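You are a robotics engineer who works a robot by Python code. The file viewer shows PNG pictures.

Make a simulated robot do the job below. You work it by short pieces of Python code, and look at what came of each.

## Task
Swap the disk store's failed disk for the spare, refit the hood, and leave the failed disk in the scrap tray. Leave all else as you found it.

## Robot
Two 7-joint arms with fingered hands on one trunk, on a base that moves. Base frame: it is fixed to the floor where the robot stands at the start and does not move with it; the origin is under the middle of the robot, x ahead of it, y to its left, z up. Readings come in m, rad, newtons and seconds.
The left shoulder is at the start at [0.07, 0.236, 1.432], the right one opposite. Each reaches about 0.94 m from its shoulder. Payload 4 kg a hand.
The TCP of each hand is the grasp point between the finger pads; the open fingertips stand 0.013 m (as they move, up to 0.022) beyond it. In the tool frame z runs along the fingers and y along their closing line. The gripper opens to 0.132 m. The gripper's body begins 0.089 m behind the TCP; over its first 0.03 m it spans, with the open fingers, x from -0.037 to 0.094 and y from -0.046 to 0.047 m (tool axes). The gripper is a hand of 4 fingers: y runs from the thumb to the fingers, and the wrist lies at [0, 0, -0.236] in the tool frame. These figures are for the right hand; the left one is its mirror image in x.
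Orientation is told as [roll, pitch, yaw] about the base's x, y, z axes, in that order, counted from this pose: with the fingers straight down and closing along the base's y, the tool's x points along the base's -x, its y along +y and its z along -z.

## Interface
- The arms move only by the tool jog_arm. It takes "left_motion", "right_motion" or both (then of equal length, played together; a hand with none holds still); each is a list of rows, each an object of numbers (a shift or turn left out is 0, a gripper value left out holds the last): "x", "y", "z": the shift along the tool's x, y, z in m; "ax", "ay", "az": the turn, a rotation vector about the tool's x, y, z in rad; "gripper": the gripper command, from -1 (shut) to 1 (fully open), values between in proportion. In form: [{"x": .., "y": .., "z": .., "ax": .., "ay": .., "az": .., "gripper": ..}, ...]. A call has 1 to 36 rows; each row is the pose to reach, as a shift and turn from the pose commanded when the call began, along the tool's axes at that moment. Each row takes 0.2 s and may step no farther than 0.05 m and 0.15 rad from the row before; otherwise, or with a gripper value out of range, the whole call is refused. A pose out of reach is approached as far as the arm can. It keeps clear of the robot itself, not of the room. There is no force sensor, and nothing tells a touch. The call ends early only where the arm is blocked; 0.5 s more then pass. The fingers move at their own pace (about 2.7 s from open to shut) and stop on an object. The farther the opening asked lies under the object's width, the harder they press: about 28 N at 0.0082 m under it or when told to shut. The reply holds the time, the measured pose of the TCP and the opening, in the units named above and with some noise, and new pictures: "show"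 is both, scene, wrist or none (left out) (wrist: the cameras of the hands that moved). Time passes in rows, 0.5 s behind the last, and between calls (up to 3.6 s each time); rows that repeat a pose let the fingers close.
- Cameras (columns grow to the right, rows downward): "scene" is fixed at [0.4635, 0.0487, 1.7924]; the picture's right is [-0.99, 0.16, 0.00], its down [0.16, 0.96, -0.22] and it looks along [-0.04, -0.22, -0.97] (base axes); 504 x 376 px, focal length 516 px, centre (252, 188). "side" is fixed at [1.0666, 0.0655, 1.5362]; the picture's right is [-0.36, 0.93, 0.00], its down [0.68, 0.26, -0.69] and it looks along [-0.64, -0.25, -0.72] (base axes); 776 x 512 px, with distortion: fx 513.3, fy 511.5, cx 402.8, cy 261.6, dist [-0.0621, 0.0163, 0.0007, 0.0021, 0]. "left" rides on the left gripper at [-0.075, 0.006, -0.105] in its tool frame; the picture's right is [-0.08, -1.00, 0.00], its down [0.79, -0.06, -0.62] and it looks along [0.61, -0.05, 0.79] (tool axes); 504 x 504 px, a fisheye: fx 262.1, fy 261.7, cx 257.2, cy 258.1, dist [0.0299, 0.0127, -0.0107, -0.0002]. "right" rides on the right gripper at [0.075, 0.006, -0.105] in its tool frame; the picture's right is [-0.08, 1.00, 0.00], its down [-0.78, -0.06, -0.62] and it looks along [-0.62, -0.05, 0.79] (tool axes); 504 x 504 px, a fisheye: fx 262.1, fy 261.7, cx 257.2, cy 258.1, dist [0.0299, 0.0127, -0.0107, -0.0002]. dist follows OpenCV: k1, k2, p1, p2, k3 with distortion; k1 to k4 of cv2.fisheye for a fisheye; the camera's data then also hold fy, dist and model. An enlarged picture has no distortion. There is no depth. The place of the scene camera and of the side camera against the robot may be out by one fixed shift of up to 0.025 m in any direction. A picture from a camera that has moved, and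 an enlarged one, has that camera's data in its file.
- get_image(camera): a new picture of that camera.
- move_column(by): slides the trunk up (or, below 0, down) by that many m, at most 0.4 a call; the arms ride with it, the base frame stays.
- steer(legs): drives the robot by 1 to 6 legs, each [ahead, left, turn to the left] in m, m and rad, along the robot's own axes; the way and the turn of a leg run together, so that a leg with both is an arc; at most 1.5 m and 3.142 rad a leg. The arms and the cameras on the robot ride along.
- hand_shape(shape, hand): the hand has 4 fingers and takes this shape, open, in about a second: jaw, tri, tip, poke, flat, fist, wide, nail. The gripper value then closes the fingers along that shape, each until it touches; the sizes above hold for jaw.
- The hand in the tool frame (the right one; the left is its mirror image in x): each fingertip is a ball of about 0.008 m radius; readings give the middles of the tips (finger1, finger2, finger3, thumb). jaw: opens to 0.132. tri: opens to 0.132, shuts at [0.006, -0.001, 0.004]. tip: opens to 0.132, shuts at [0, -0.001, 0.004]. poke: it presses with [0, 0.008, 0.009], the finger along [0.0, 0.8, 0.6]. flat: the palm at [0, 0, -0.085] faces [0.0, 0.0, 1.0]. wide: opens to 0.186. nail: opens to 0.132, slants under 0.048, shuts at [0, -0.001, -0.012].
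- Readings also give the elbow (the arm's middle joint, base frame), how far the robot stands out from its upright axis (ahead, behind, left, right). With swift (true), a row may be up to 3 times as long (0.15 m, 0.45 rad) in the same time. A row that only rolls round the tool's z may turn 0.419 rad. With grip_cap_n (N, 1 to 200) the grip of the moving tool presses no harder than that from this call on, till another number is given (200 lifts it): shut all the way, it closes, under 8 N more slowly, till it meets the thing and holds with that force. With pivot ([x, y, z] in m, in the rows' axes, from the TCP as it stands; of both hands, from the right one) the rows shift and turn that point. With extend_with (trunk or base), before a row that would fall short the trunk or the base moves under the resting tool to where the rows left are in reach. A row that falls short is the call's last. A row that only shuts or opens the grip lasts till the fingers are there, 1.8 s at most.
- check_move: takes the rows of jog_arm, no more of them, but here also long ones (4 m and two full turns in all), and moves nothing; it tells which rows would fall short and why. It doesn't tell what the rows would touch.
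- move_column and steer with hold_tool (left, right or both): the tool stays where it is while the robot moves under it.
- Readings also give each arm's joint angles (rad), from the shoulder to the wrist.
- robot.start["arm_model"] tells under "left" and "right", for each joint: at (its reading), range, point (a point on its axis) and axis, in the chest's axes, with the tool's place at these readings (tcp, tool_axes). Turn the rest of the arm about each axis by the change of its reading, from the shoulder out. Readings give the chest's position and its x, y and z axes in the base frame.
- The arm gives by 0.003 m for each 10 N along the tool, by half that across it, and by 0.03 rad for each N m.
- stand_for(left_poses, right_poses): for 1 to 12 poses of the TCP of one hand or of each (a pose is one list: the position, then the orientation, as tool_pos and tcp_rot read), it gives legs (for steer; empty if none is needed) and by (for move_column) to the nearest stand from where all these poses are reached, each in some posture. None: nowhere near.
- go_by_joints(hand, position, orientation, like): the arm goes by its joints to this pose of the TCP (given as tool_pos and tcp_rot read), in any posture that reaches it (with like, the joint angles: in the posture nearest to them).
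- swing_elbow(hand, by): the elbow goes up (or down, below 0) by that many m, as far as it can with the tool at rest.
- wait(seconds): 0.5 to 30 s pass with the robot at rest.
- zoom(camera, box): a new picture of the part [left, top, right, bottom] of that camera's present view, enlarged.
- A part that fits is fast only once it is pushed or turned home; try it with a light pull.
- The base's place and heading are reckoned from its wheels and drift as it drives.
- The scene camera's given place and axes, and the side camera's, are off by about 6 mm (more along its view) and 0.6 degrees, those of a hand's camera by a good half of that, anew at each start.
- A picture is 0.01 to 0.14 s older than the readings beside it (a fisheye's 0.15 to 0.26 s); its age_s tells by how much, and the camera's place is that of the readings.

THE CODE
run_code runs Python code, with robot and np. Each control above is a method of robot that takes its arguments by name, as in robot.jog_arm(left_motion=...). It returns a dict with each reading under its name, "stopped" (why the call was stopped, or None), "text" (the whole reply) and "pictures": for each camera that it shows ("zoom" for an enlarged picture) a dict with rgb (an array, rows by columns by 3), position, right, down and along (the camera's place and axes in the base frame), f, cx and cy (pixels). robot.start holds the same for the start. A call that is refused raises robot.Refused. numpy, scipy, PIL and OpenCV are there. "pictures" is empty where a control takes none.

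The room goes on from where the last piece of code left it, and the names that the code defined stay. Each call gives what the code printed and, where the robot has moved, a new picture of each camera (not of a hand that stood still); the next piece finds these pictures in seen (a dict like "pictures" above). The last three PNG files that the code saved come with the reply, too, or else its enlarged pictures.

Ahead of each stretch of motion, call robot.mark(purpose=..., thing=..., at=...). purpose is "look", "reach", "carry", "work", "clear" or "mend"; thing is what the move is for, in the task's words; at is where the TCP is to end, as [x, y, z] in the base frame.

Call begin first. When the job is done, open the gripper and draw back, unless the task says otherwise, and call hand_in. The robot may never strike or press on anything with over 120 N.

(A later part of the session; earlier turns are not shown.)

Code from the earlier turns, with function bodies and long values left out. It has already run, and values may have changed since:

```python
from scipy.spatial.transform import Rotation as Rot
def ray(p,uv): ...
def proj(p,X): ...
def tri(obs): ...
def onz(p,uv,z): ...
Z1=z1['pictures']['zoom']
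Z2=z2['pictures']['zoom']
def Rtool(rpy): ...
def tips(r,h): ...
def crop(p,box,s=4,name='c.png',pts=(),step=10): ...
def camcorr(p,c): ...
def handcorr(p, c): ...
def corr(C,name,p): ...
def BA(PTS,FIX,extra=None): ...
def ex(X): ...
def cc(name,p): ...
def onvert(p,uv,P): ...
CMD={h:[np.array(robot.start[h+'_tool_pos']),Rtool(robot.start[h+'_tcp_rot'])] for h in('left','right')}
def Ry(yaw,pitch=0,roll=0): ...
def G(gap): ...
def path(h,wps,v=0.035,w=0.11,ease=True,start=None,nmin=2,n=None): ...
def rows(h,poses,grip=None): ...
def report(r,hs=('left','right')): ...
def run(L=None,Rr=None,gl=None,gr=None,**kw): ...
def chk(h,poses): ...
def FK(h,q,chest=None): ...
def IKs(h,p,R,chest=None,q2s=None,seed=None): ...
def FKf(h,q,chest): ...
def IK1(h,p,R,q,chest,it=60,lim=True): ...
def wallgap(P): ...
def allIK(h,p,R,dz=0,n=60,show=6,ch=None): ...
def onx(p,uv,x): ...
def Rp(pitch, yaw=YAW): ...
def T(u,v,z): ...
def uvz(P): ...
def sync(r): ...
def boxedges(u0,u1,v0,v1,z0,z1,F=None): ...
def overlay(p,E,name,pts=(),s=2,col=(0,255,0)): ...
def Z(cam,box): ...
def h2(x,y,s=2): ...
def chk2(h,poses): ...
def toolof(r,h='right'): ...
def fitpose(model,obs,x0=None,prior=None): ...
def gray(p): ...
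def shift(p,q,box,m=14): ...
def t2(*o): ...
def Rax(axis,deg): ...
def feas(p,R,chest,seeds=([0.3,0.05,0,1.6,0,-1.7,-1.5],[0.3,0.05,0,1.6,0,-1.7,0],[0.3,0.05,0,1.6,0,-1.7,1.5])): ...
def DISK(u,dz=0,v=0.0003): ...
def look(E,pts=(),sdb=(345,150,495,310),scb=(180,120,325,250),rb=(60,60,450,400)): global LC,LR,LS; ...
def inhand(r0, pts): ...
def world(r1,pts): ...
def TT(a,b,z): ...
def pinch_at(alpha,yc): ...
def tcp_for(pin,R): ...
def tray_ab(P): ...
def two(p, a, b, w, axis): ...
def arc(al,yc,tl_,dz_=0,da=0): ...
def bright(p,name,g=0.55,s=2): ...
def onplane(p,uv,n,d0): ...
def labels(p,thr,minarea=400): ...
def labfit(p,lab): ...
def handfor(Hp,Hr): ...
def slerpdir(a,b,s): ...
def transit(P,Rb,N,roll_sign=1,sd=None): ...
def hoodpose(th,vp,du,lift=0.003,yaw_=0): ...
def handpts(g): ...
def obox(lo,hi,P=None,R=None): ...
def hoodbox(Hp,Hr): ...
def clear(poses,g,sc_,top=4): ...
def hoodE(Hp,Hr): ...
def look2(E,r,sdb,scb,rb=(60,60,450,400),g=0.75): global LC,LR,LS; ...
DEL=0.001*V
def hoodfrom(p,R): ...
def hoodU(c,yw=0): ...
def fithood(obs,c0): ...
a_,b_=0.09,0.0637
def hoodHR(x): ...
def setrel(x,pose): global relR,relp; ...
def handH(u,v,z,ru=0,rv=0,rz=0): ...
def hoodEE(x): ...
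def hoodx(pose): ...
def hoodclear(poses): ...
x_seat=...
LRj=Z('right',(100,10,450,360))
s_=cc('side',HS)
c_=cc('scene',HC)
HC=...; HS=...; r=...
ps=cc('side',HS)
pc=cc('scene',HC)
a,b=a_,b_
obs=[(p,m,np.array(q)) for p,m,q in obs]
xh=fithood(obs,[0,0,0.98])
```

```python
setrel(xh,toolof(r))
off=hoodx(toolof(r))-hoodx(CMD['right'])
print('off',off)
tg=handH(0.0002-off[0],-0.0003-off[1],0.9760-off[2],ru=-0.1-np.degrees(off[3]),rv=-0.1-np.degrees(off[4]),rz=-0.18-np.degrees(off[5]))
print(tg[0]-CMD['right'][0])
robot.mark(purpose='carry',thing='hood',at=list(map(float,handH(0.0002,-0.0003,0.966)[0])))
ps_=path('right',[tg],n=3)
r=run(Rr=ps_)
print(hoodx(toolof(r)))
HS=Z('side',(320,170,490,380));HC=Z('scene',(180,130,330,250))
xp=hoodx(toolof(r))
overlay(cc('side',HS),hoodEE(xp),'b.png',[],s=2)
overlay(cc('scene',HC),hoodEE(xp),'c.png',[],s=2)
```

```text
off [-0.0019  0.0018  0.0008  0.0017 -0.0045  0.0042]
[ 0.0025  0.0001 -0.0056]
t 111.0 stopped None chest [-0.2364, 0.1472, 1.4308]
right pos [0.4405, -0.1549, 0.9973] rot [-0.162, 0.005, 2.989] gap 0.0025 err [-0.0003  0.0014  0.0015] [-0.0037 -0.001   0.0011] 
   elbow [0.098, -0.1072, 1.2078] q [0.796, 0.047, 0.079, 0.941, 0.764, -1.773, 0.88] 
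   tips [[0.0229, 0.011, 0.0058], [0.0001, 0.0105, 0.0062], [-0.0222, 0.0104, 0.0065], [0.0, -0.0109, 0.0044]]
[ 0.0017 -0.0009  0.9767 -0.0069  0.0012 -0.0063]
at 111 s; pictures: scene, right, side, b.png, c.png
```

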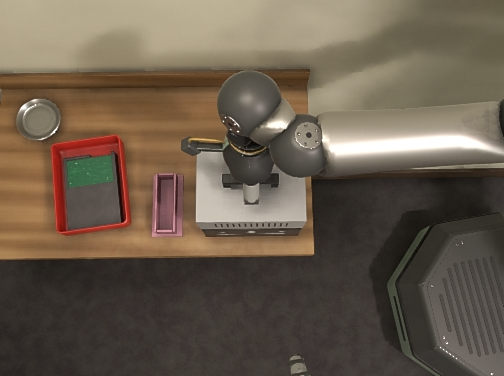

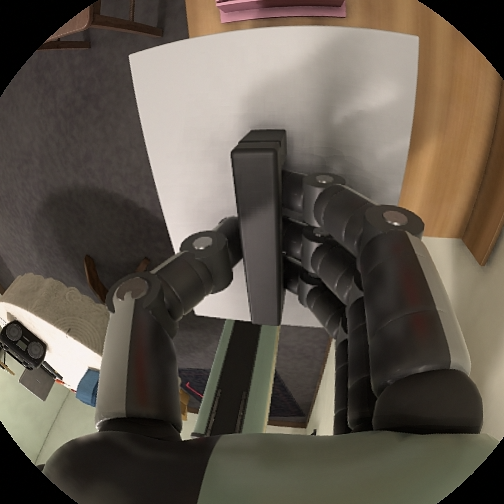

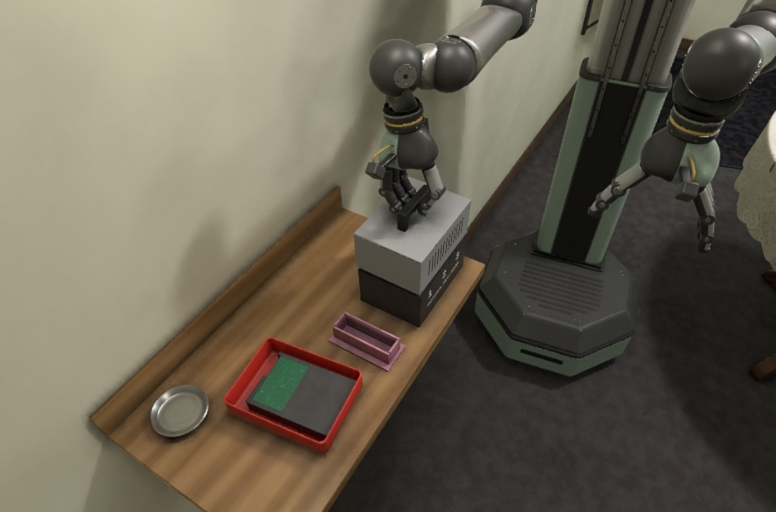

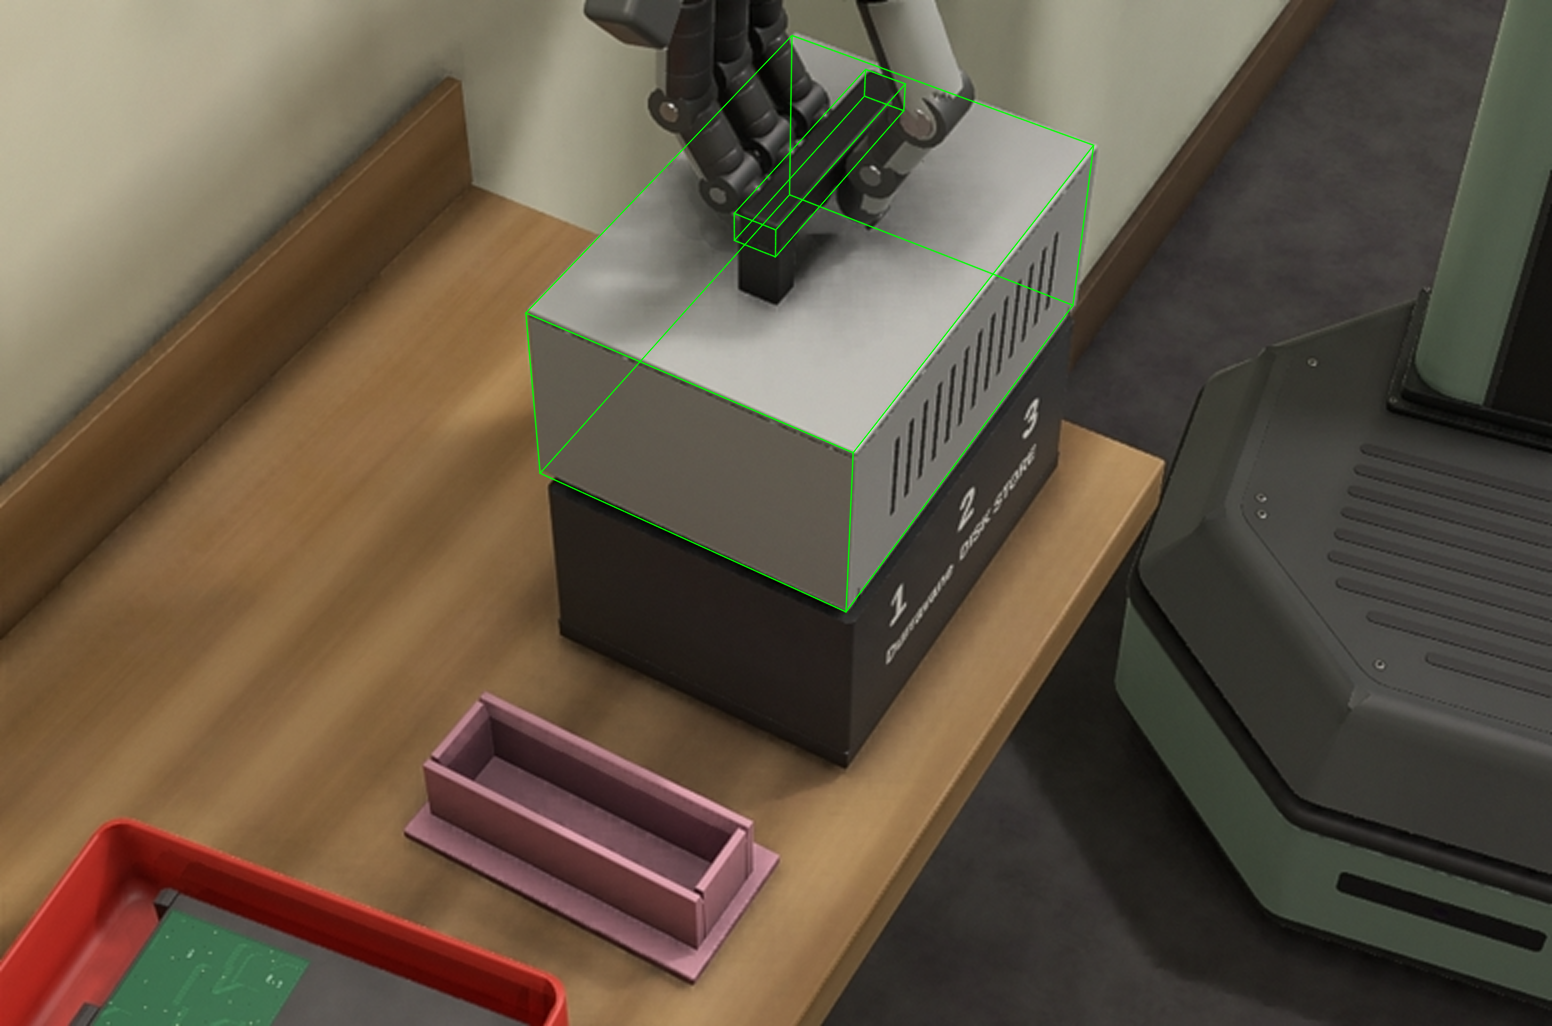

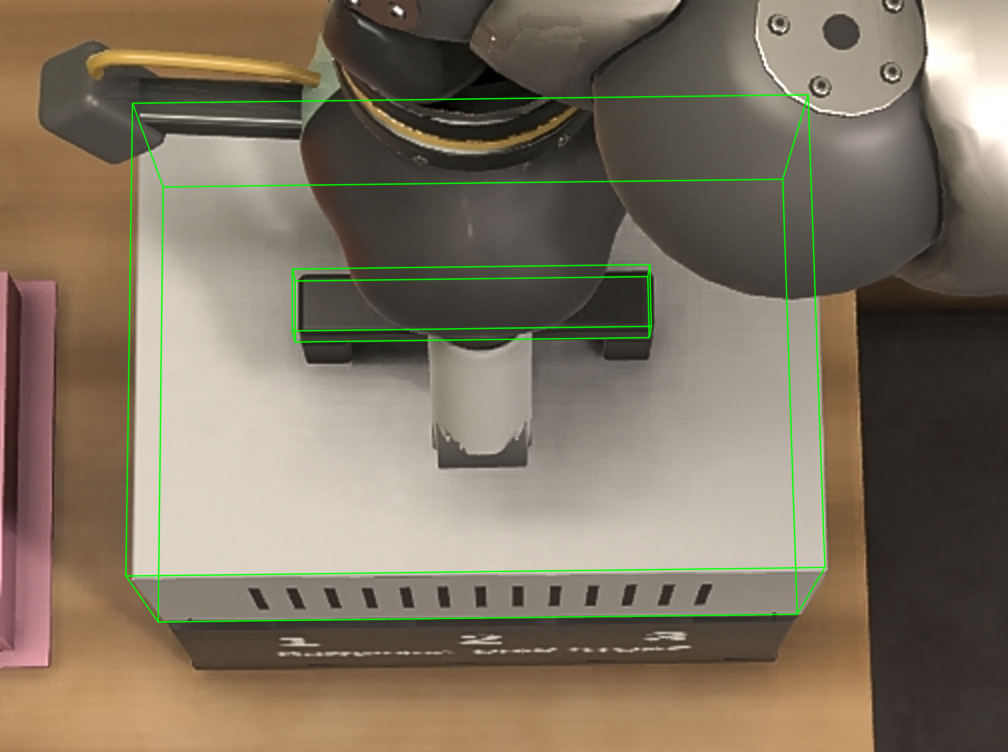

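```python
ps=cc('side',HS);pc=cc('scene',HC)
obs=[(ps,(a,-b,0),h2(528,314)),(ps,(a,b,0),h2(855,452)),(ps,(-a,b,0),h2(1096,146)),(ps,(a,-b,-.08),h2(541,473)),(ps,(a,b,-.08),h2(847,610)),(ps,(-a,b,-.08),h2(1075,305)),
(pc,(a,b,0),h2(133,577)),(pc,(-a,b,0),h2(827,568)),(pc,(a,b,-.08),h2(162,619)),(pc,(-a,b,-.08),h2(799,612))]
obs=[(p,m,np.array(q)) for p,m,q in obs]
xh=fithood(obs,[0,0,0.98])
p0,R0=CMD['right']
d=T(0.0,-0.0003,0.9645)-T(*xh[:3])
d[:2]=np.clip(d[:2],-0.001,0.001)
print(d)
r=run(Rr=[(p0+np.r_[d[:2],d[2]*k],R0) for k in (0.25,0.5,0.75,1.0)])
print(hoodx(toolof(r)))
HS=Z('side',(320,170,490,380));HC=Z('scene',(180,130,330,250))
overlay(cc('side',HS),hoodEE(x_seat),'b.png',[],s=2)
overlay(cc('scene',HC),hoodEE(x_seat),'c.png',[],s=2)
```

```text
top centre [ 0.0004 -0.0008  0.9755] rot deg (u,v,z) [-0.5989  0.0387 -0.356 ] res [-0.1 -0.9 -0.2  0.4 -0.8 -0.   0.1 -0.4 -0.2  0.6 -1.1  0.2 -1.  -0.3
  0.8  0.   0.2  1.1  0.8  0.8]
[-0.0003  0.0006 -0.011 ]
t 112.1 stopped None chest [-0.2354, 0.1482, 1.4318]
right pos [0.4395, -0.1544, 0.9882] rot [-0.163, 0.007, 2.989] gap 0.0027 err [-0.0009  0.0013  0.0034] [-0.029  -0.2426  2.9801] 
   elbow [0.0966, -0.1022, 1.2114] q [0.796, 0.038, 0.103, 0.918, 0.754, -1.738, 0.874] 
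   tips [[0.0229, 0.0099, 0.0059], [-0.0003, 0.0107, 0.0059], [-0.0231, 0.009, 0.0057], [0.0, -0.0109, 0.0044]]
[ 0.0011  0.008   0.9683  0.0057 -0.2483  2.9721]
at 112 s; pictures: scene, right, side, b.png, c.png
```

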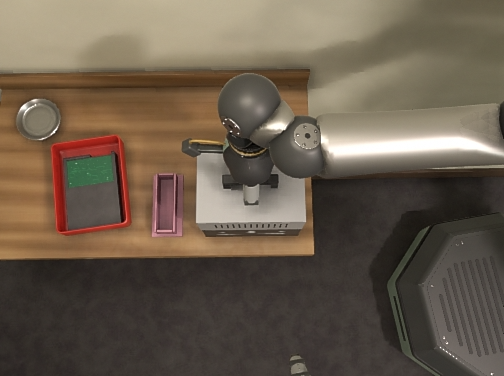

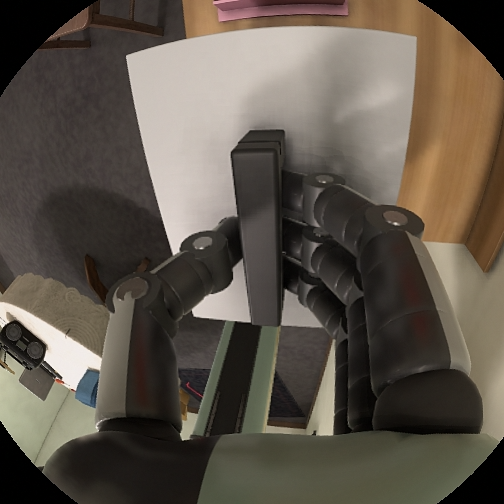

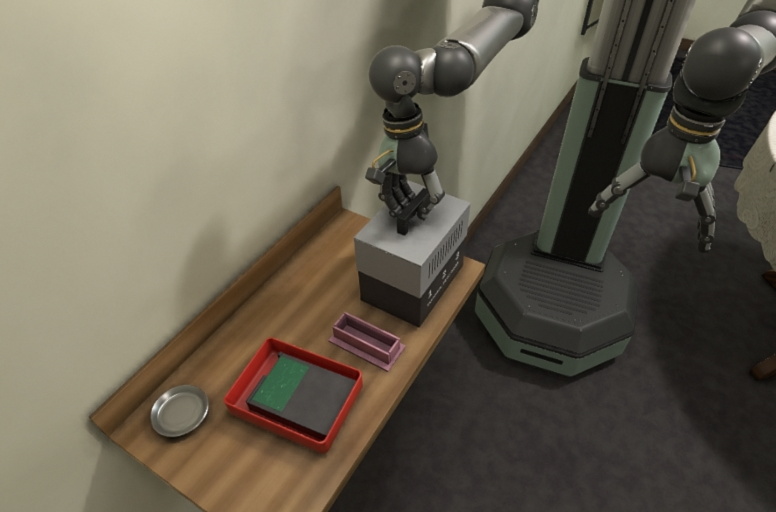

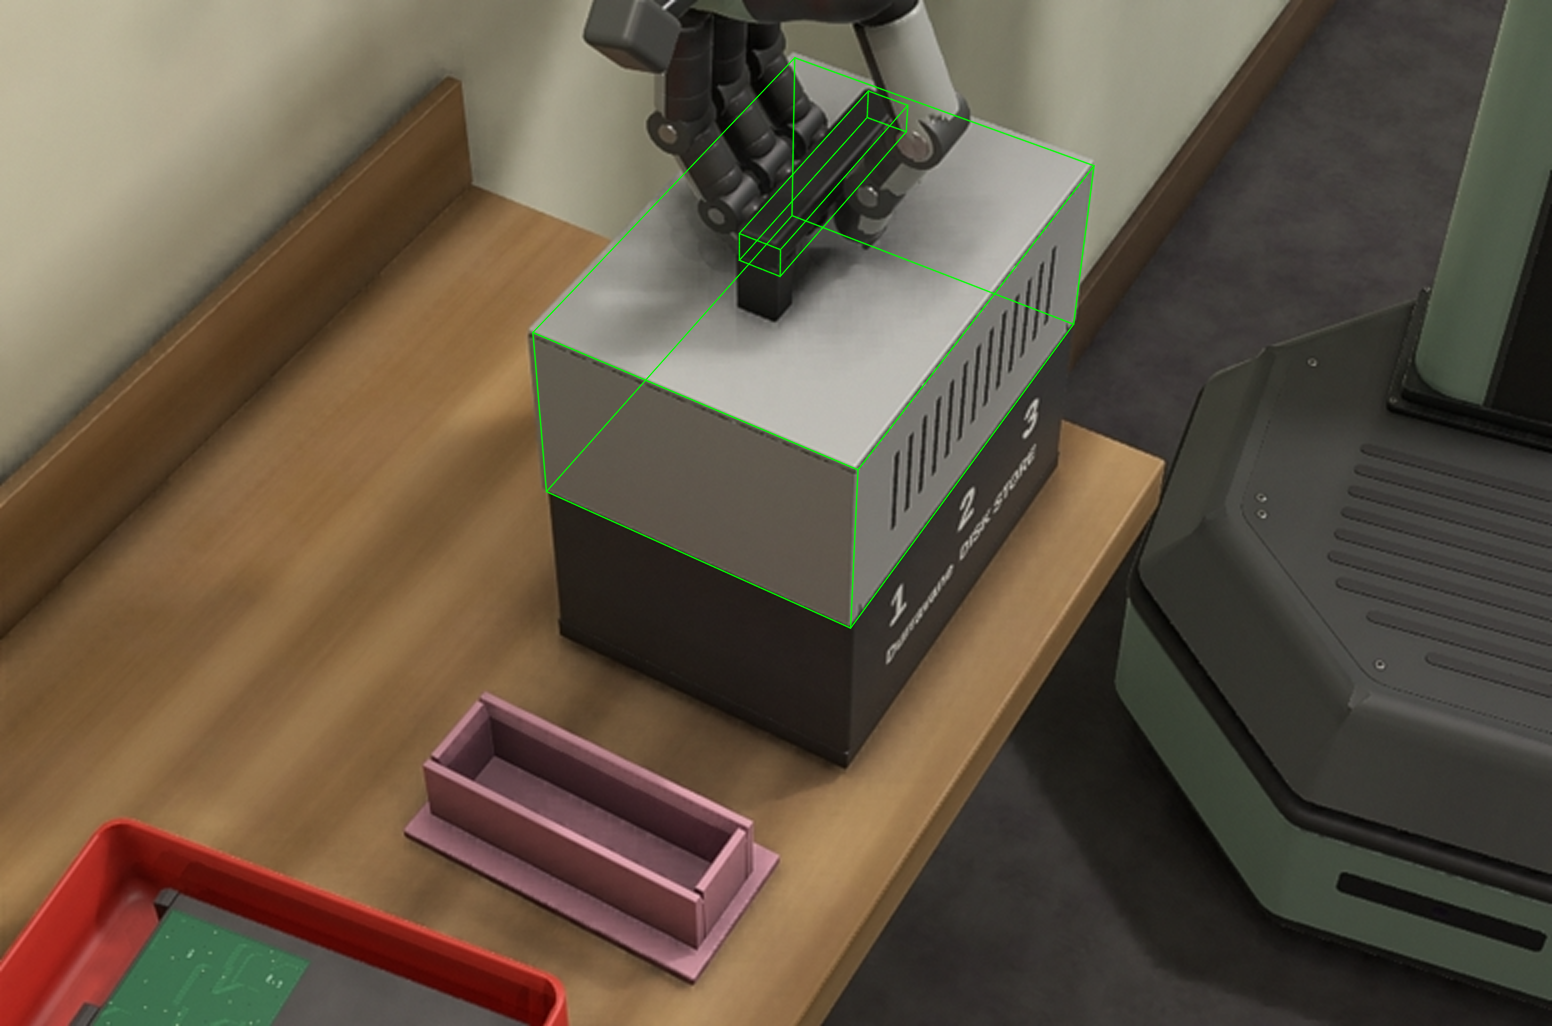

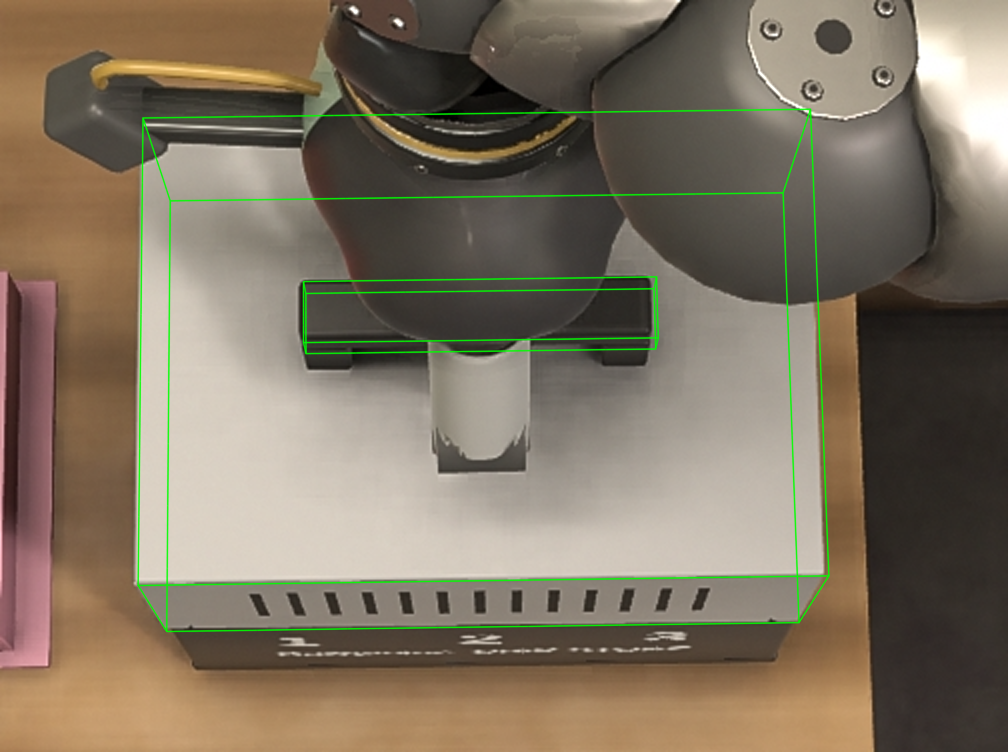

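```python
Rc=R0.copy()
R0=np.diag([-1.,1.,-1.])
print(toolof(r),CMD['right'])
print(hoodx(toolof(r)),hoodx(CMD['right']))
ps=cc('side',HS);pc=cc('scene',HC)
from PIL import Image
def pair(p,q,name,box,s=3,g=0.65):
    f=lambda x:np.clip((x['rgb'][box[1]:box[3],box[0]:box[2]]/255.)**g*255,0,255).astype(np.uint8)
    im=np.hstack([f(p),f(q)])
    Image.fromarray(im).resize((im.shape[1]*s,im.shape[0]*s),Image.LANCZOS).save(name)
print(Z2['rgb'].shape,HS['rgb'].shape,Z1['rgb'].shape,HC['rgb'].shape,Z2['f'],HS['f'],Z2['cx'],HS['cx'])
pair(Z2,HS,'b.png',(250,20,560,400),s=3)
pair(Z1,HC,'c.png',(50,120,440,350),s=2)
```

```text
(array([ 0.4395, -0.1544,  0.9882]), array([[ 0.9884, -0.1489,  0.0315],
       [-0.152 , -0.9755,  0.1593],
       [ 0.007 , -0.1623, -0.9867]])) [array([ 0.4404, -0.1557,  0.9848]), array([[ 0.9882, -0.1505,  0.0286],
       [-0.1531, -0.9748,  0.1623],
       [ 0.0034, -0.1648, -0.9863]])]
[ 0.0007 -0.0005  0.9676 -0.0059 -0.0008 -0.0063] [ 0.0017 -0.0016  0.9642 -0.0034  0.0028 -0.0074]
(513, 776, 3) (513, 776, 3) (376, 504, 3) (376, 504, 3) 1243.4 1243.4 382.9 382.9
at 112 s; pictures: b.png, c.png
```

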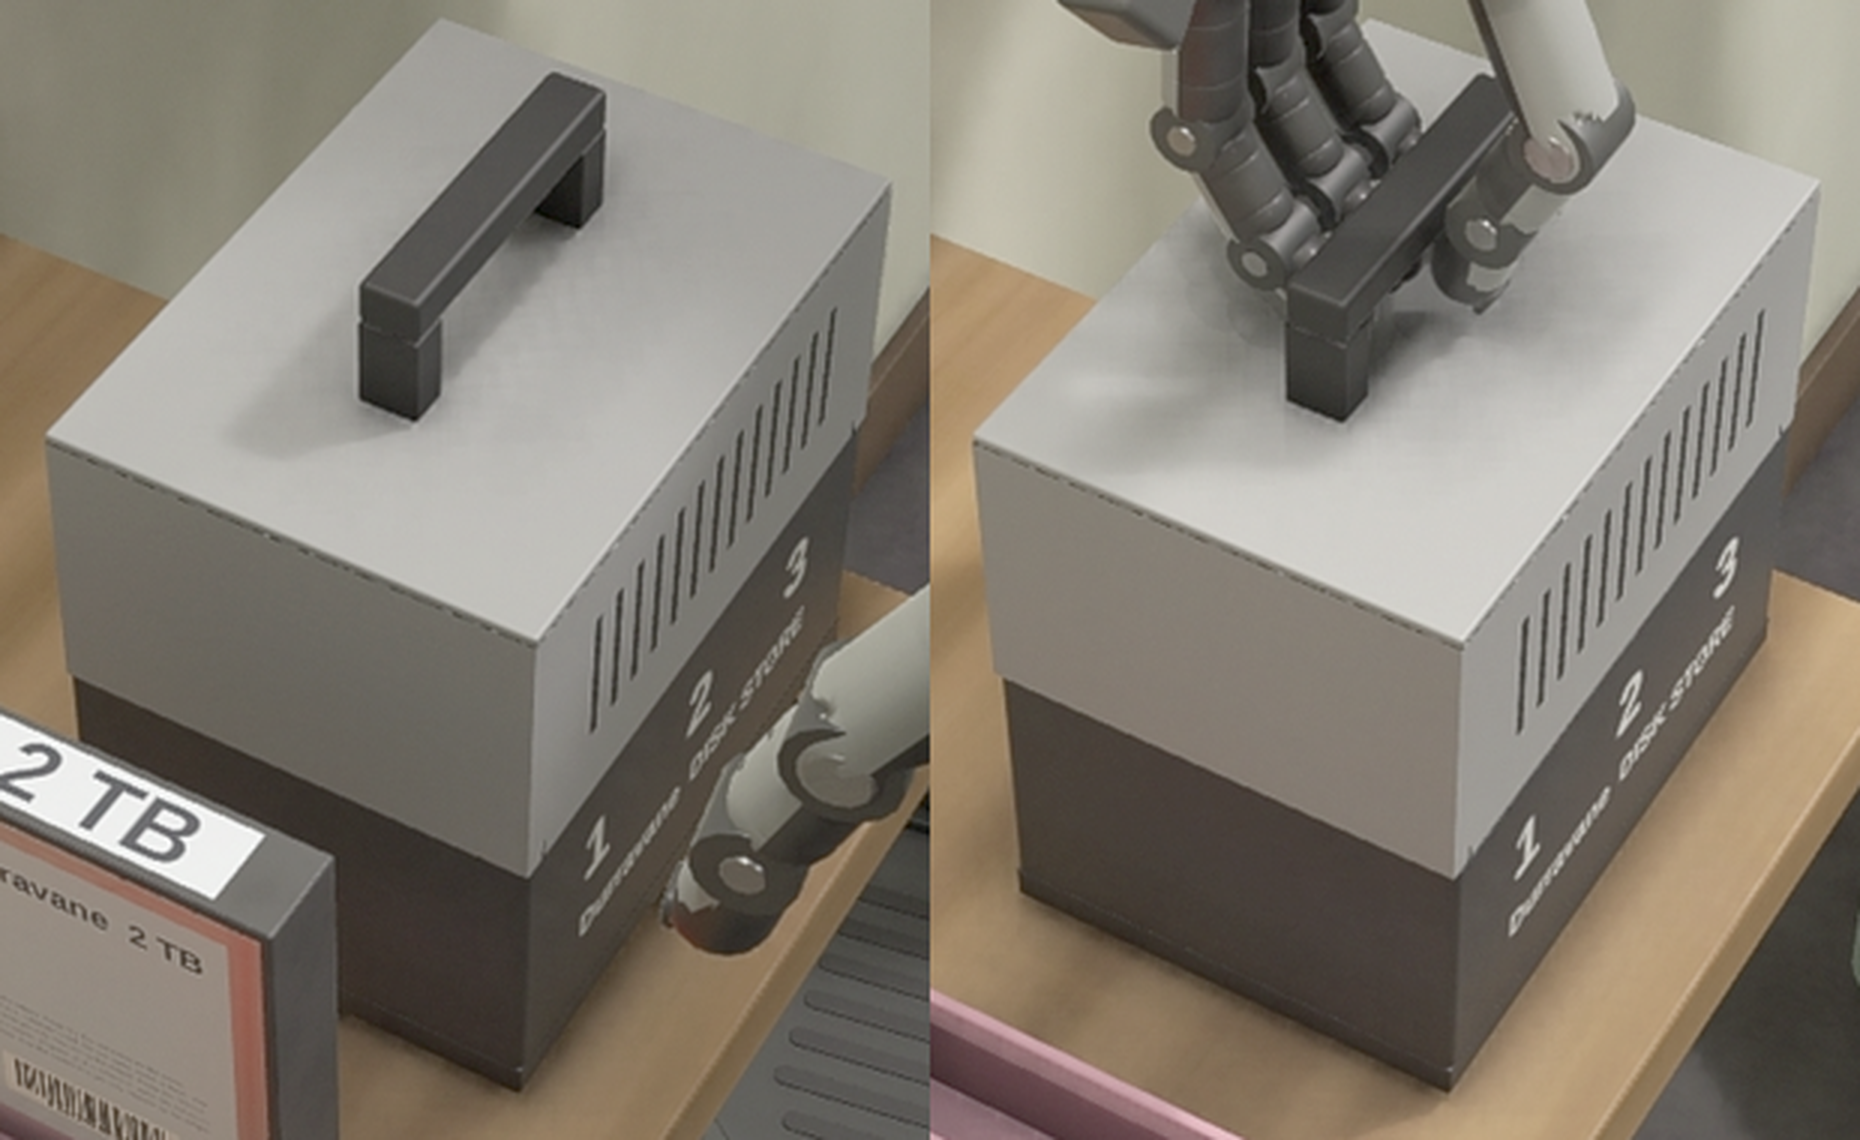

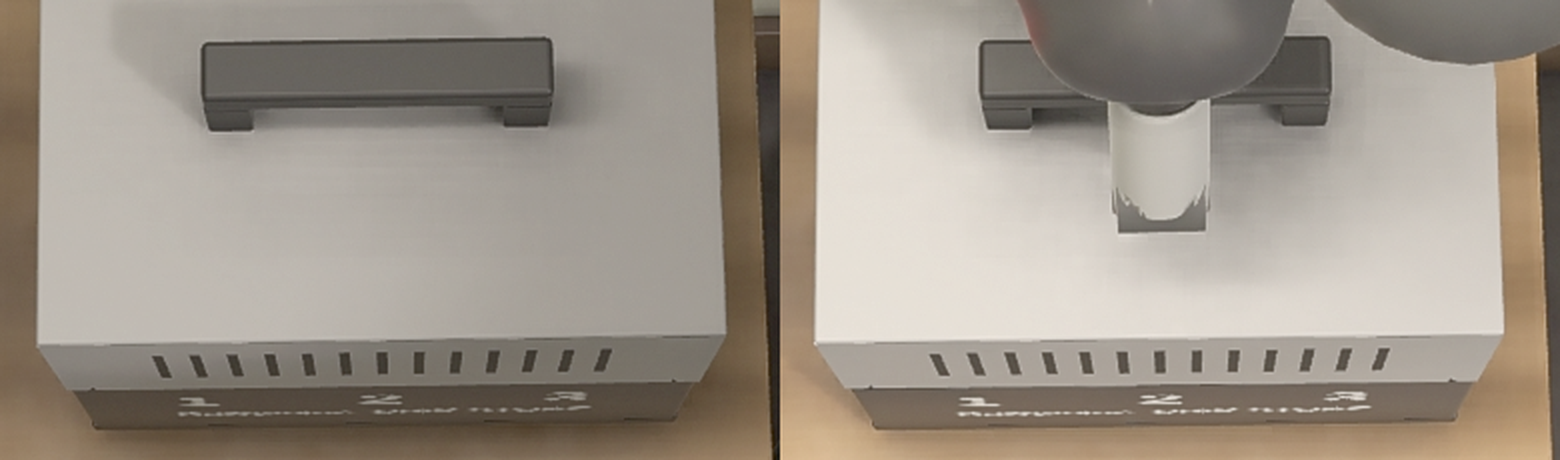

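```python
pA,RA=CMD['right'];pA=pA.copy();RA=RA.copy()
up=lambda dz:(pA+np.array([0,0,dz]),RA)
robot.mark(purpose='work',thing='hood',at=list(map(float,up(-0.004)[0])))
r=run(Rr=[up(-0.002),up(-0.004)])
HS2=Z('side',(320,170,490,380))
robot.mark(purpose='clear',thing='hood',at=list(map(float,up(0.006)[0])))
r=run(Rr=[up(0.001),up(0.002),up(0.003),up(0.005),up(0.006)],gr=G(0.048))
HS=Z('side',(320,170,490,380));HC=Z('scene',(180,130,330,250))
pair(HS2,HS,'b.png',(250,20,560,400),s=3)
pair(Z1,HC,'c.png',(50,120,440,350),s=2)
print([uvz(x+DEL) for x in tips(r,'right')])
```

```text
t 112.8 stopped None chest [-0.2358, 0.148, 1.4318]
right pos [0.4399, -0.1555, 0.9839] rot [-0.159, 0.007, 2.986] gap 0.0035 err [-0.0005  0.0002  0.0031] [-0.007  -0.0025 -0.0019] 
   elbow [0.0988, -0.1016, 1.2089] q [0.796, 0.033, 0.112, 0.906, 0.75, -1.723, 0.876] 
   tips [[0.0229, 0.0099, 0.0059], [-0.0003, 0.0107, 0.0059], [-0.0231, 0.0086, 0.0049], [0.0004, -0.0105, 0.0031]]
t 114.7 stopped None chest [-0.2352, 0.1479, 1.4317]
right pos [0.4401, -0.1544, 0.991] rot [-0.159, 0.007, 2.987] gap 0.0475 err [-0.0003  0.0013  0.0002] [-0.007  -0.0025 -0.0009] 
   elbow [0.0961, -0.1054, 1.2068] q [0.798, 0.042, 0.093, 0.923, 0.759, -1.751, 0.878] 
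   tips [[0.0227, 0.0324, 0.0049], [0.0001, 0.0322, 0.0054], [-0.0232, 0.0317, 0.005], [0.0009, -0.0343, 0.0046]]
[array([ 0.024 , -0.0279,  0.9812]), array([ 0.0014, -0.0277,  0.9806]), array([-0.0219, -0.0274,  0.9809]), array([0.002 , 0.0378, 0.9919])]
at 115 s; pictures: scene, right, side, b.png, c.png
```

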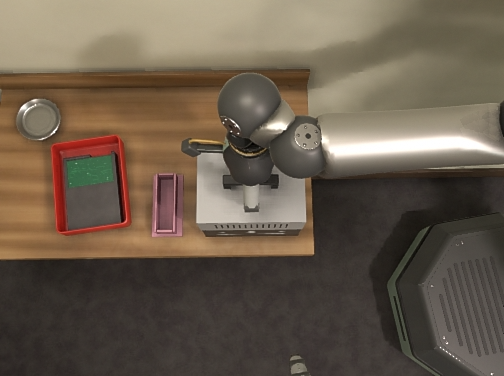

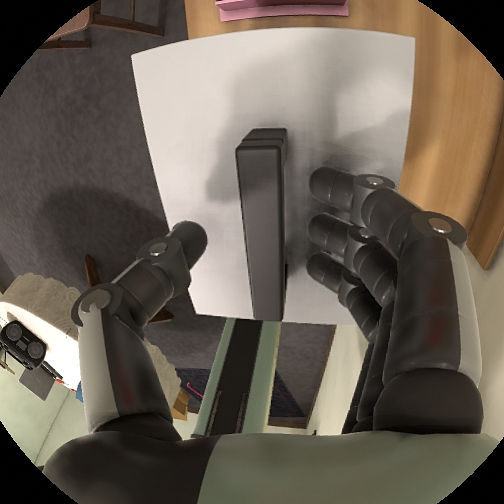

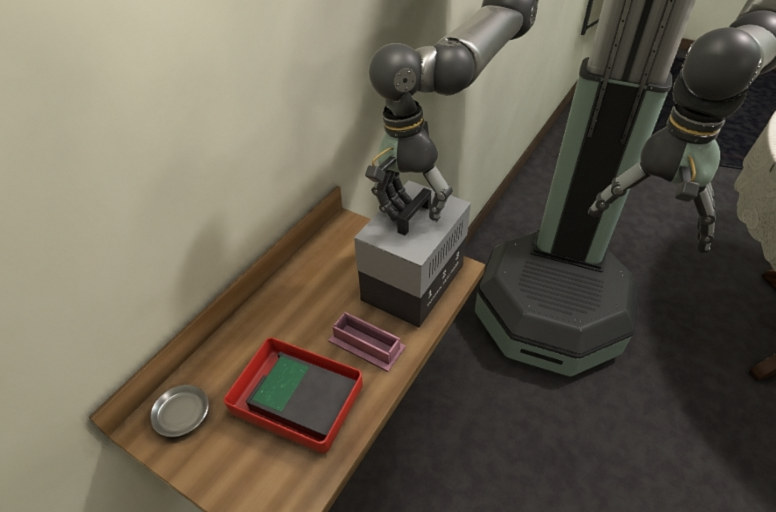

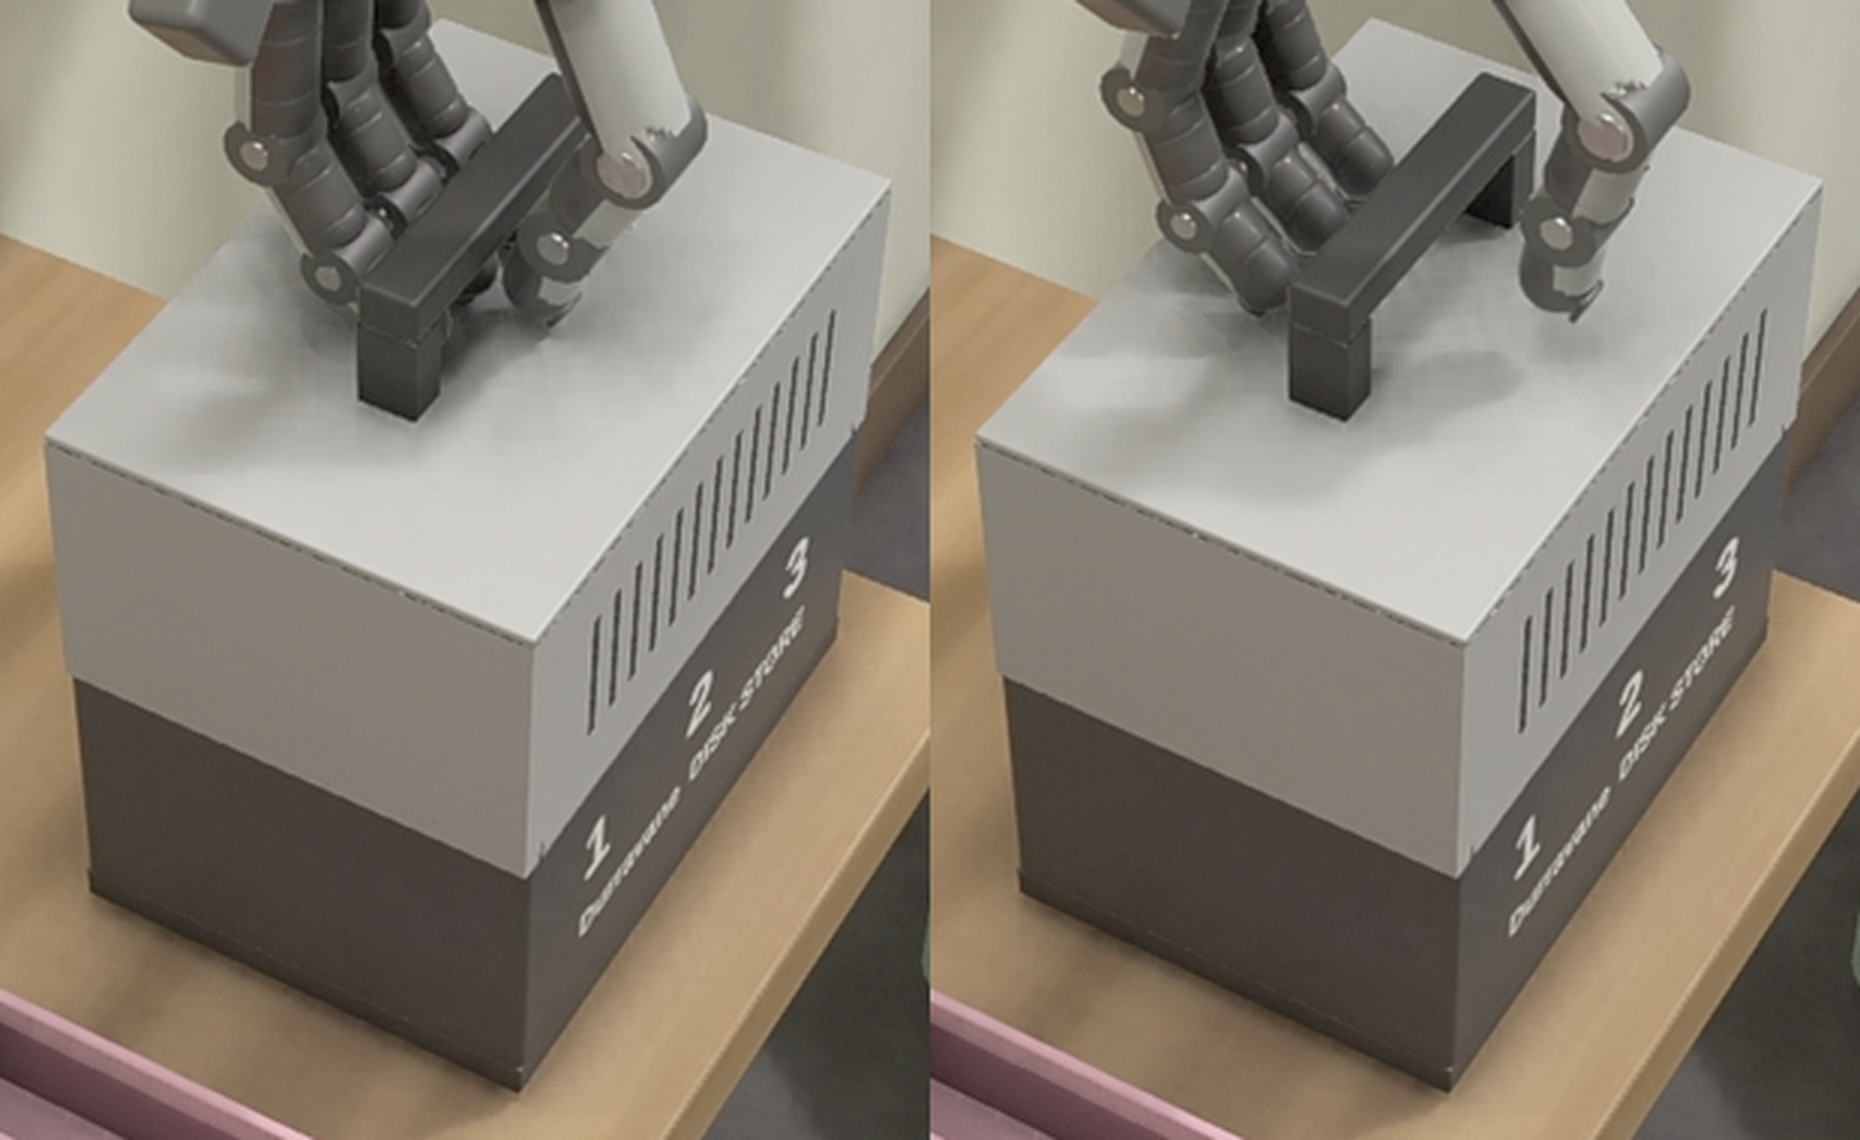

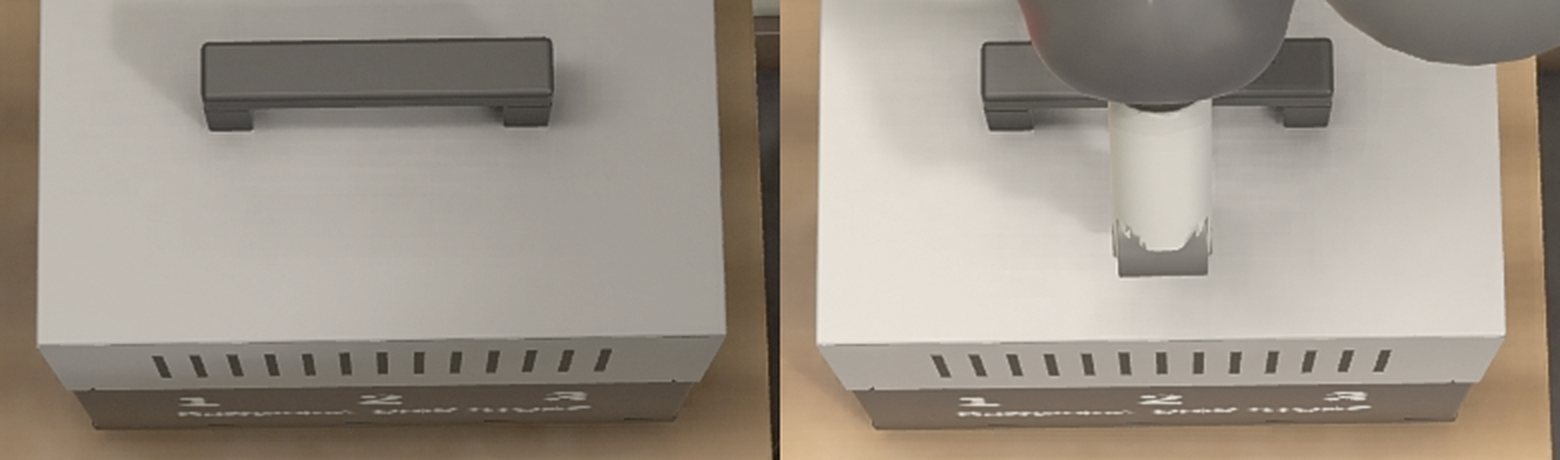

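```python
pA,RA=CMD['right'];pA=pA.copy();RA=RA.copy()
Rend=Rp(0,171)
print(np.round(Rend,3),np.round(RA,3))
wps=[(pA+np.array([0,0,0.045]),RA),(pA+np.array([-0.03,0.02,0.085]),RA),(pA+np.array([-0.13,0.07,0.11]),RA)]
pp=path('right',wps,v=0.03)
print(len(pp),[np.round(uvz(p),3) for p,_ in pp])
print(chk2('right',pp))
print(r['left_tool_pos'])
```

```text
[[ 0.988 -0.156  0.   ]
 [-0.156 -0.988  0.   ]
 [ 0.     0.    -1.   ]] [[ 0.988 -0.15   0.029]
 [-0.153 -0.975  0.162]
 [ 0.003 -0.165 -0.986]]
10 [array([0.002, 0.001, 1.002]), array([0.002, 0.001, 1.023]), array([-0.001,  0.002,  1.045]), array([-0.017,  0.01 ,  1.066]), array([-0.037,  0.018,  1.079]), array([-0.057,  0.026,  1.087]), array([-0.079,  0.033,  1.094]), array([-0.104,  0.041,  1.099]), array([-0.126,  0.047,  1.101]), array([-0.138,  0.05 ,  1.101])]
right hand would fall short: row 7 (row 7: the arm would meet the robot's body; short by 0.005 m and 0.0 rad; another posture of the arm reaches the last pose; with extend_with the robot looks for a p
[0.4273, 0.1957, 1.0652]
at 115 s; pictures: scene, side
```

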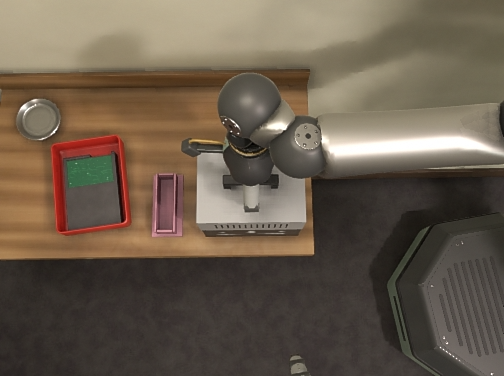

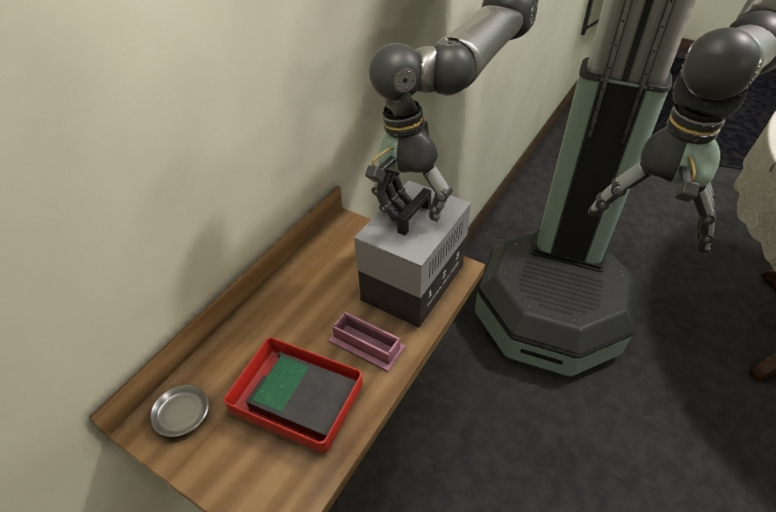

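```python
Ry=lambda d:Rot.from_rotvec([0,np.radians(d),0]).as_matrix()
wps=[(pA+np.array([0,0,0.045]),Ry(-3)@RA),(pA+np.array([-0.02,0.015,0.095]),Ry(-14)@RA),(pA+np.array([-0.09,0.06,0.16]),Ry(-30)@RA)]
pp=path('right',wps,v=0.03)
print(len(pp),[np.round(uvz(p),3) for p,_ in pp])
print(chk2('right',pp))
```

```text
9 [array([0.002, 0.001, 1.002]), array([0.002, 0.001, 1.025]), array([-0.001,  0.003,  1.051]), array([-0.014,  0.01 ,  1.077]), array([-0.029,  0.017,  1.098]), array([-0.047,  0.025,  1.117]), array([-0.067,  0.034,  1.134]), array([-0.086,  0.042,  1.146]), array([-0.097,  0.046,  1.151])]
every row is in reach
at 115 s; pictures: scene, side
```

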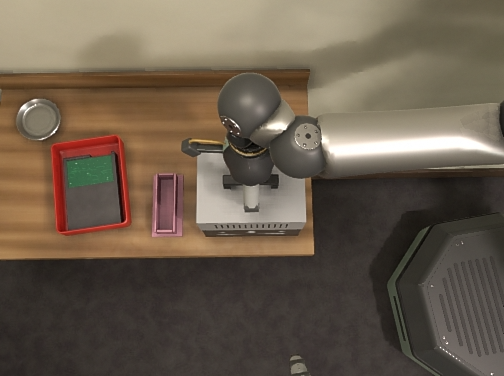

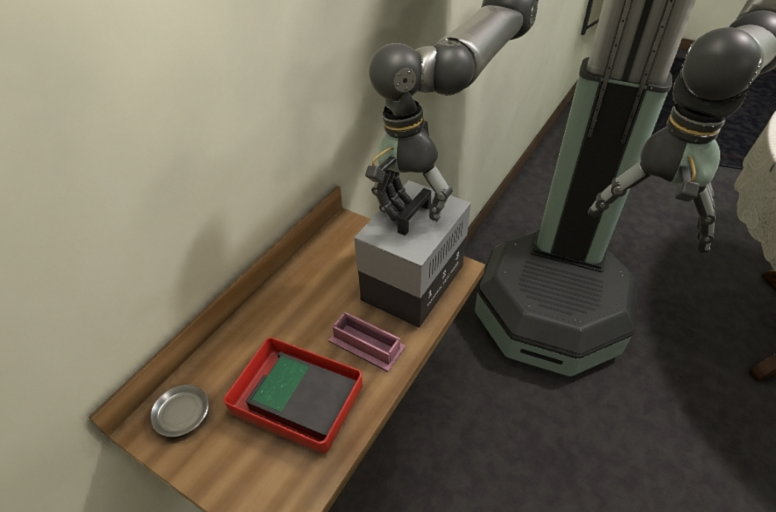

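```python
robot.mark(purpose='clear',thing='hood',at=list(map(float,pp[-1][0])))
r=run(Rr=pp,gr=1.0)
HS=Z('side',(320,170,490,380));HC=Z('scene',(180,130,330,250))
pair(Z2,HS,'a.png',(250,20,560,400),s=3)
FS=Z('side',(130,280,430,480));FC=Z('scene',(10,80,210,250))
Image.fromarray(FS['rgb']).resize((1552,1026),Image.LANCZOS).save('b.png')
pair(Z1,HC,'c.png',(30,30,470,360),s=2)
```

```text
t 117.1 stopped None chest [-0.2375, 0.148, 1.4288]
right pos [0.3481, -0.0937, 1.1503] rot [-0.253, 0.519, 2.962] gap 0.1313 err [-0.0023  0.002  -0.0005] [-0.0005  0.0013 -0.0027] 
   elbow [-0.0249, -0.1345, 1.1179] q [0.36, 0.162, -0.15, 2.07, 0.874, -1.95, 1.073] 
   tips [[0.0227, 0.0748, 0.0061], [-0.0004, 0.0746, 0.0048], [-0.0231, 0.0736, 0.0055], [0.0001, -0.0766, 0.003]]
at 117 s; pictures: scene, right, side, a.png, b.png, c.png
```

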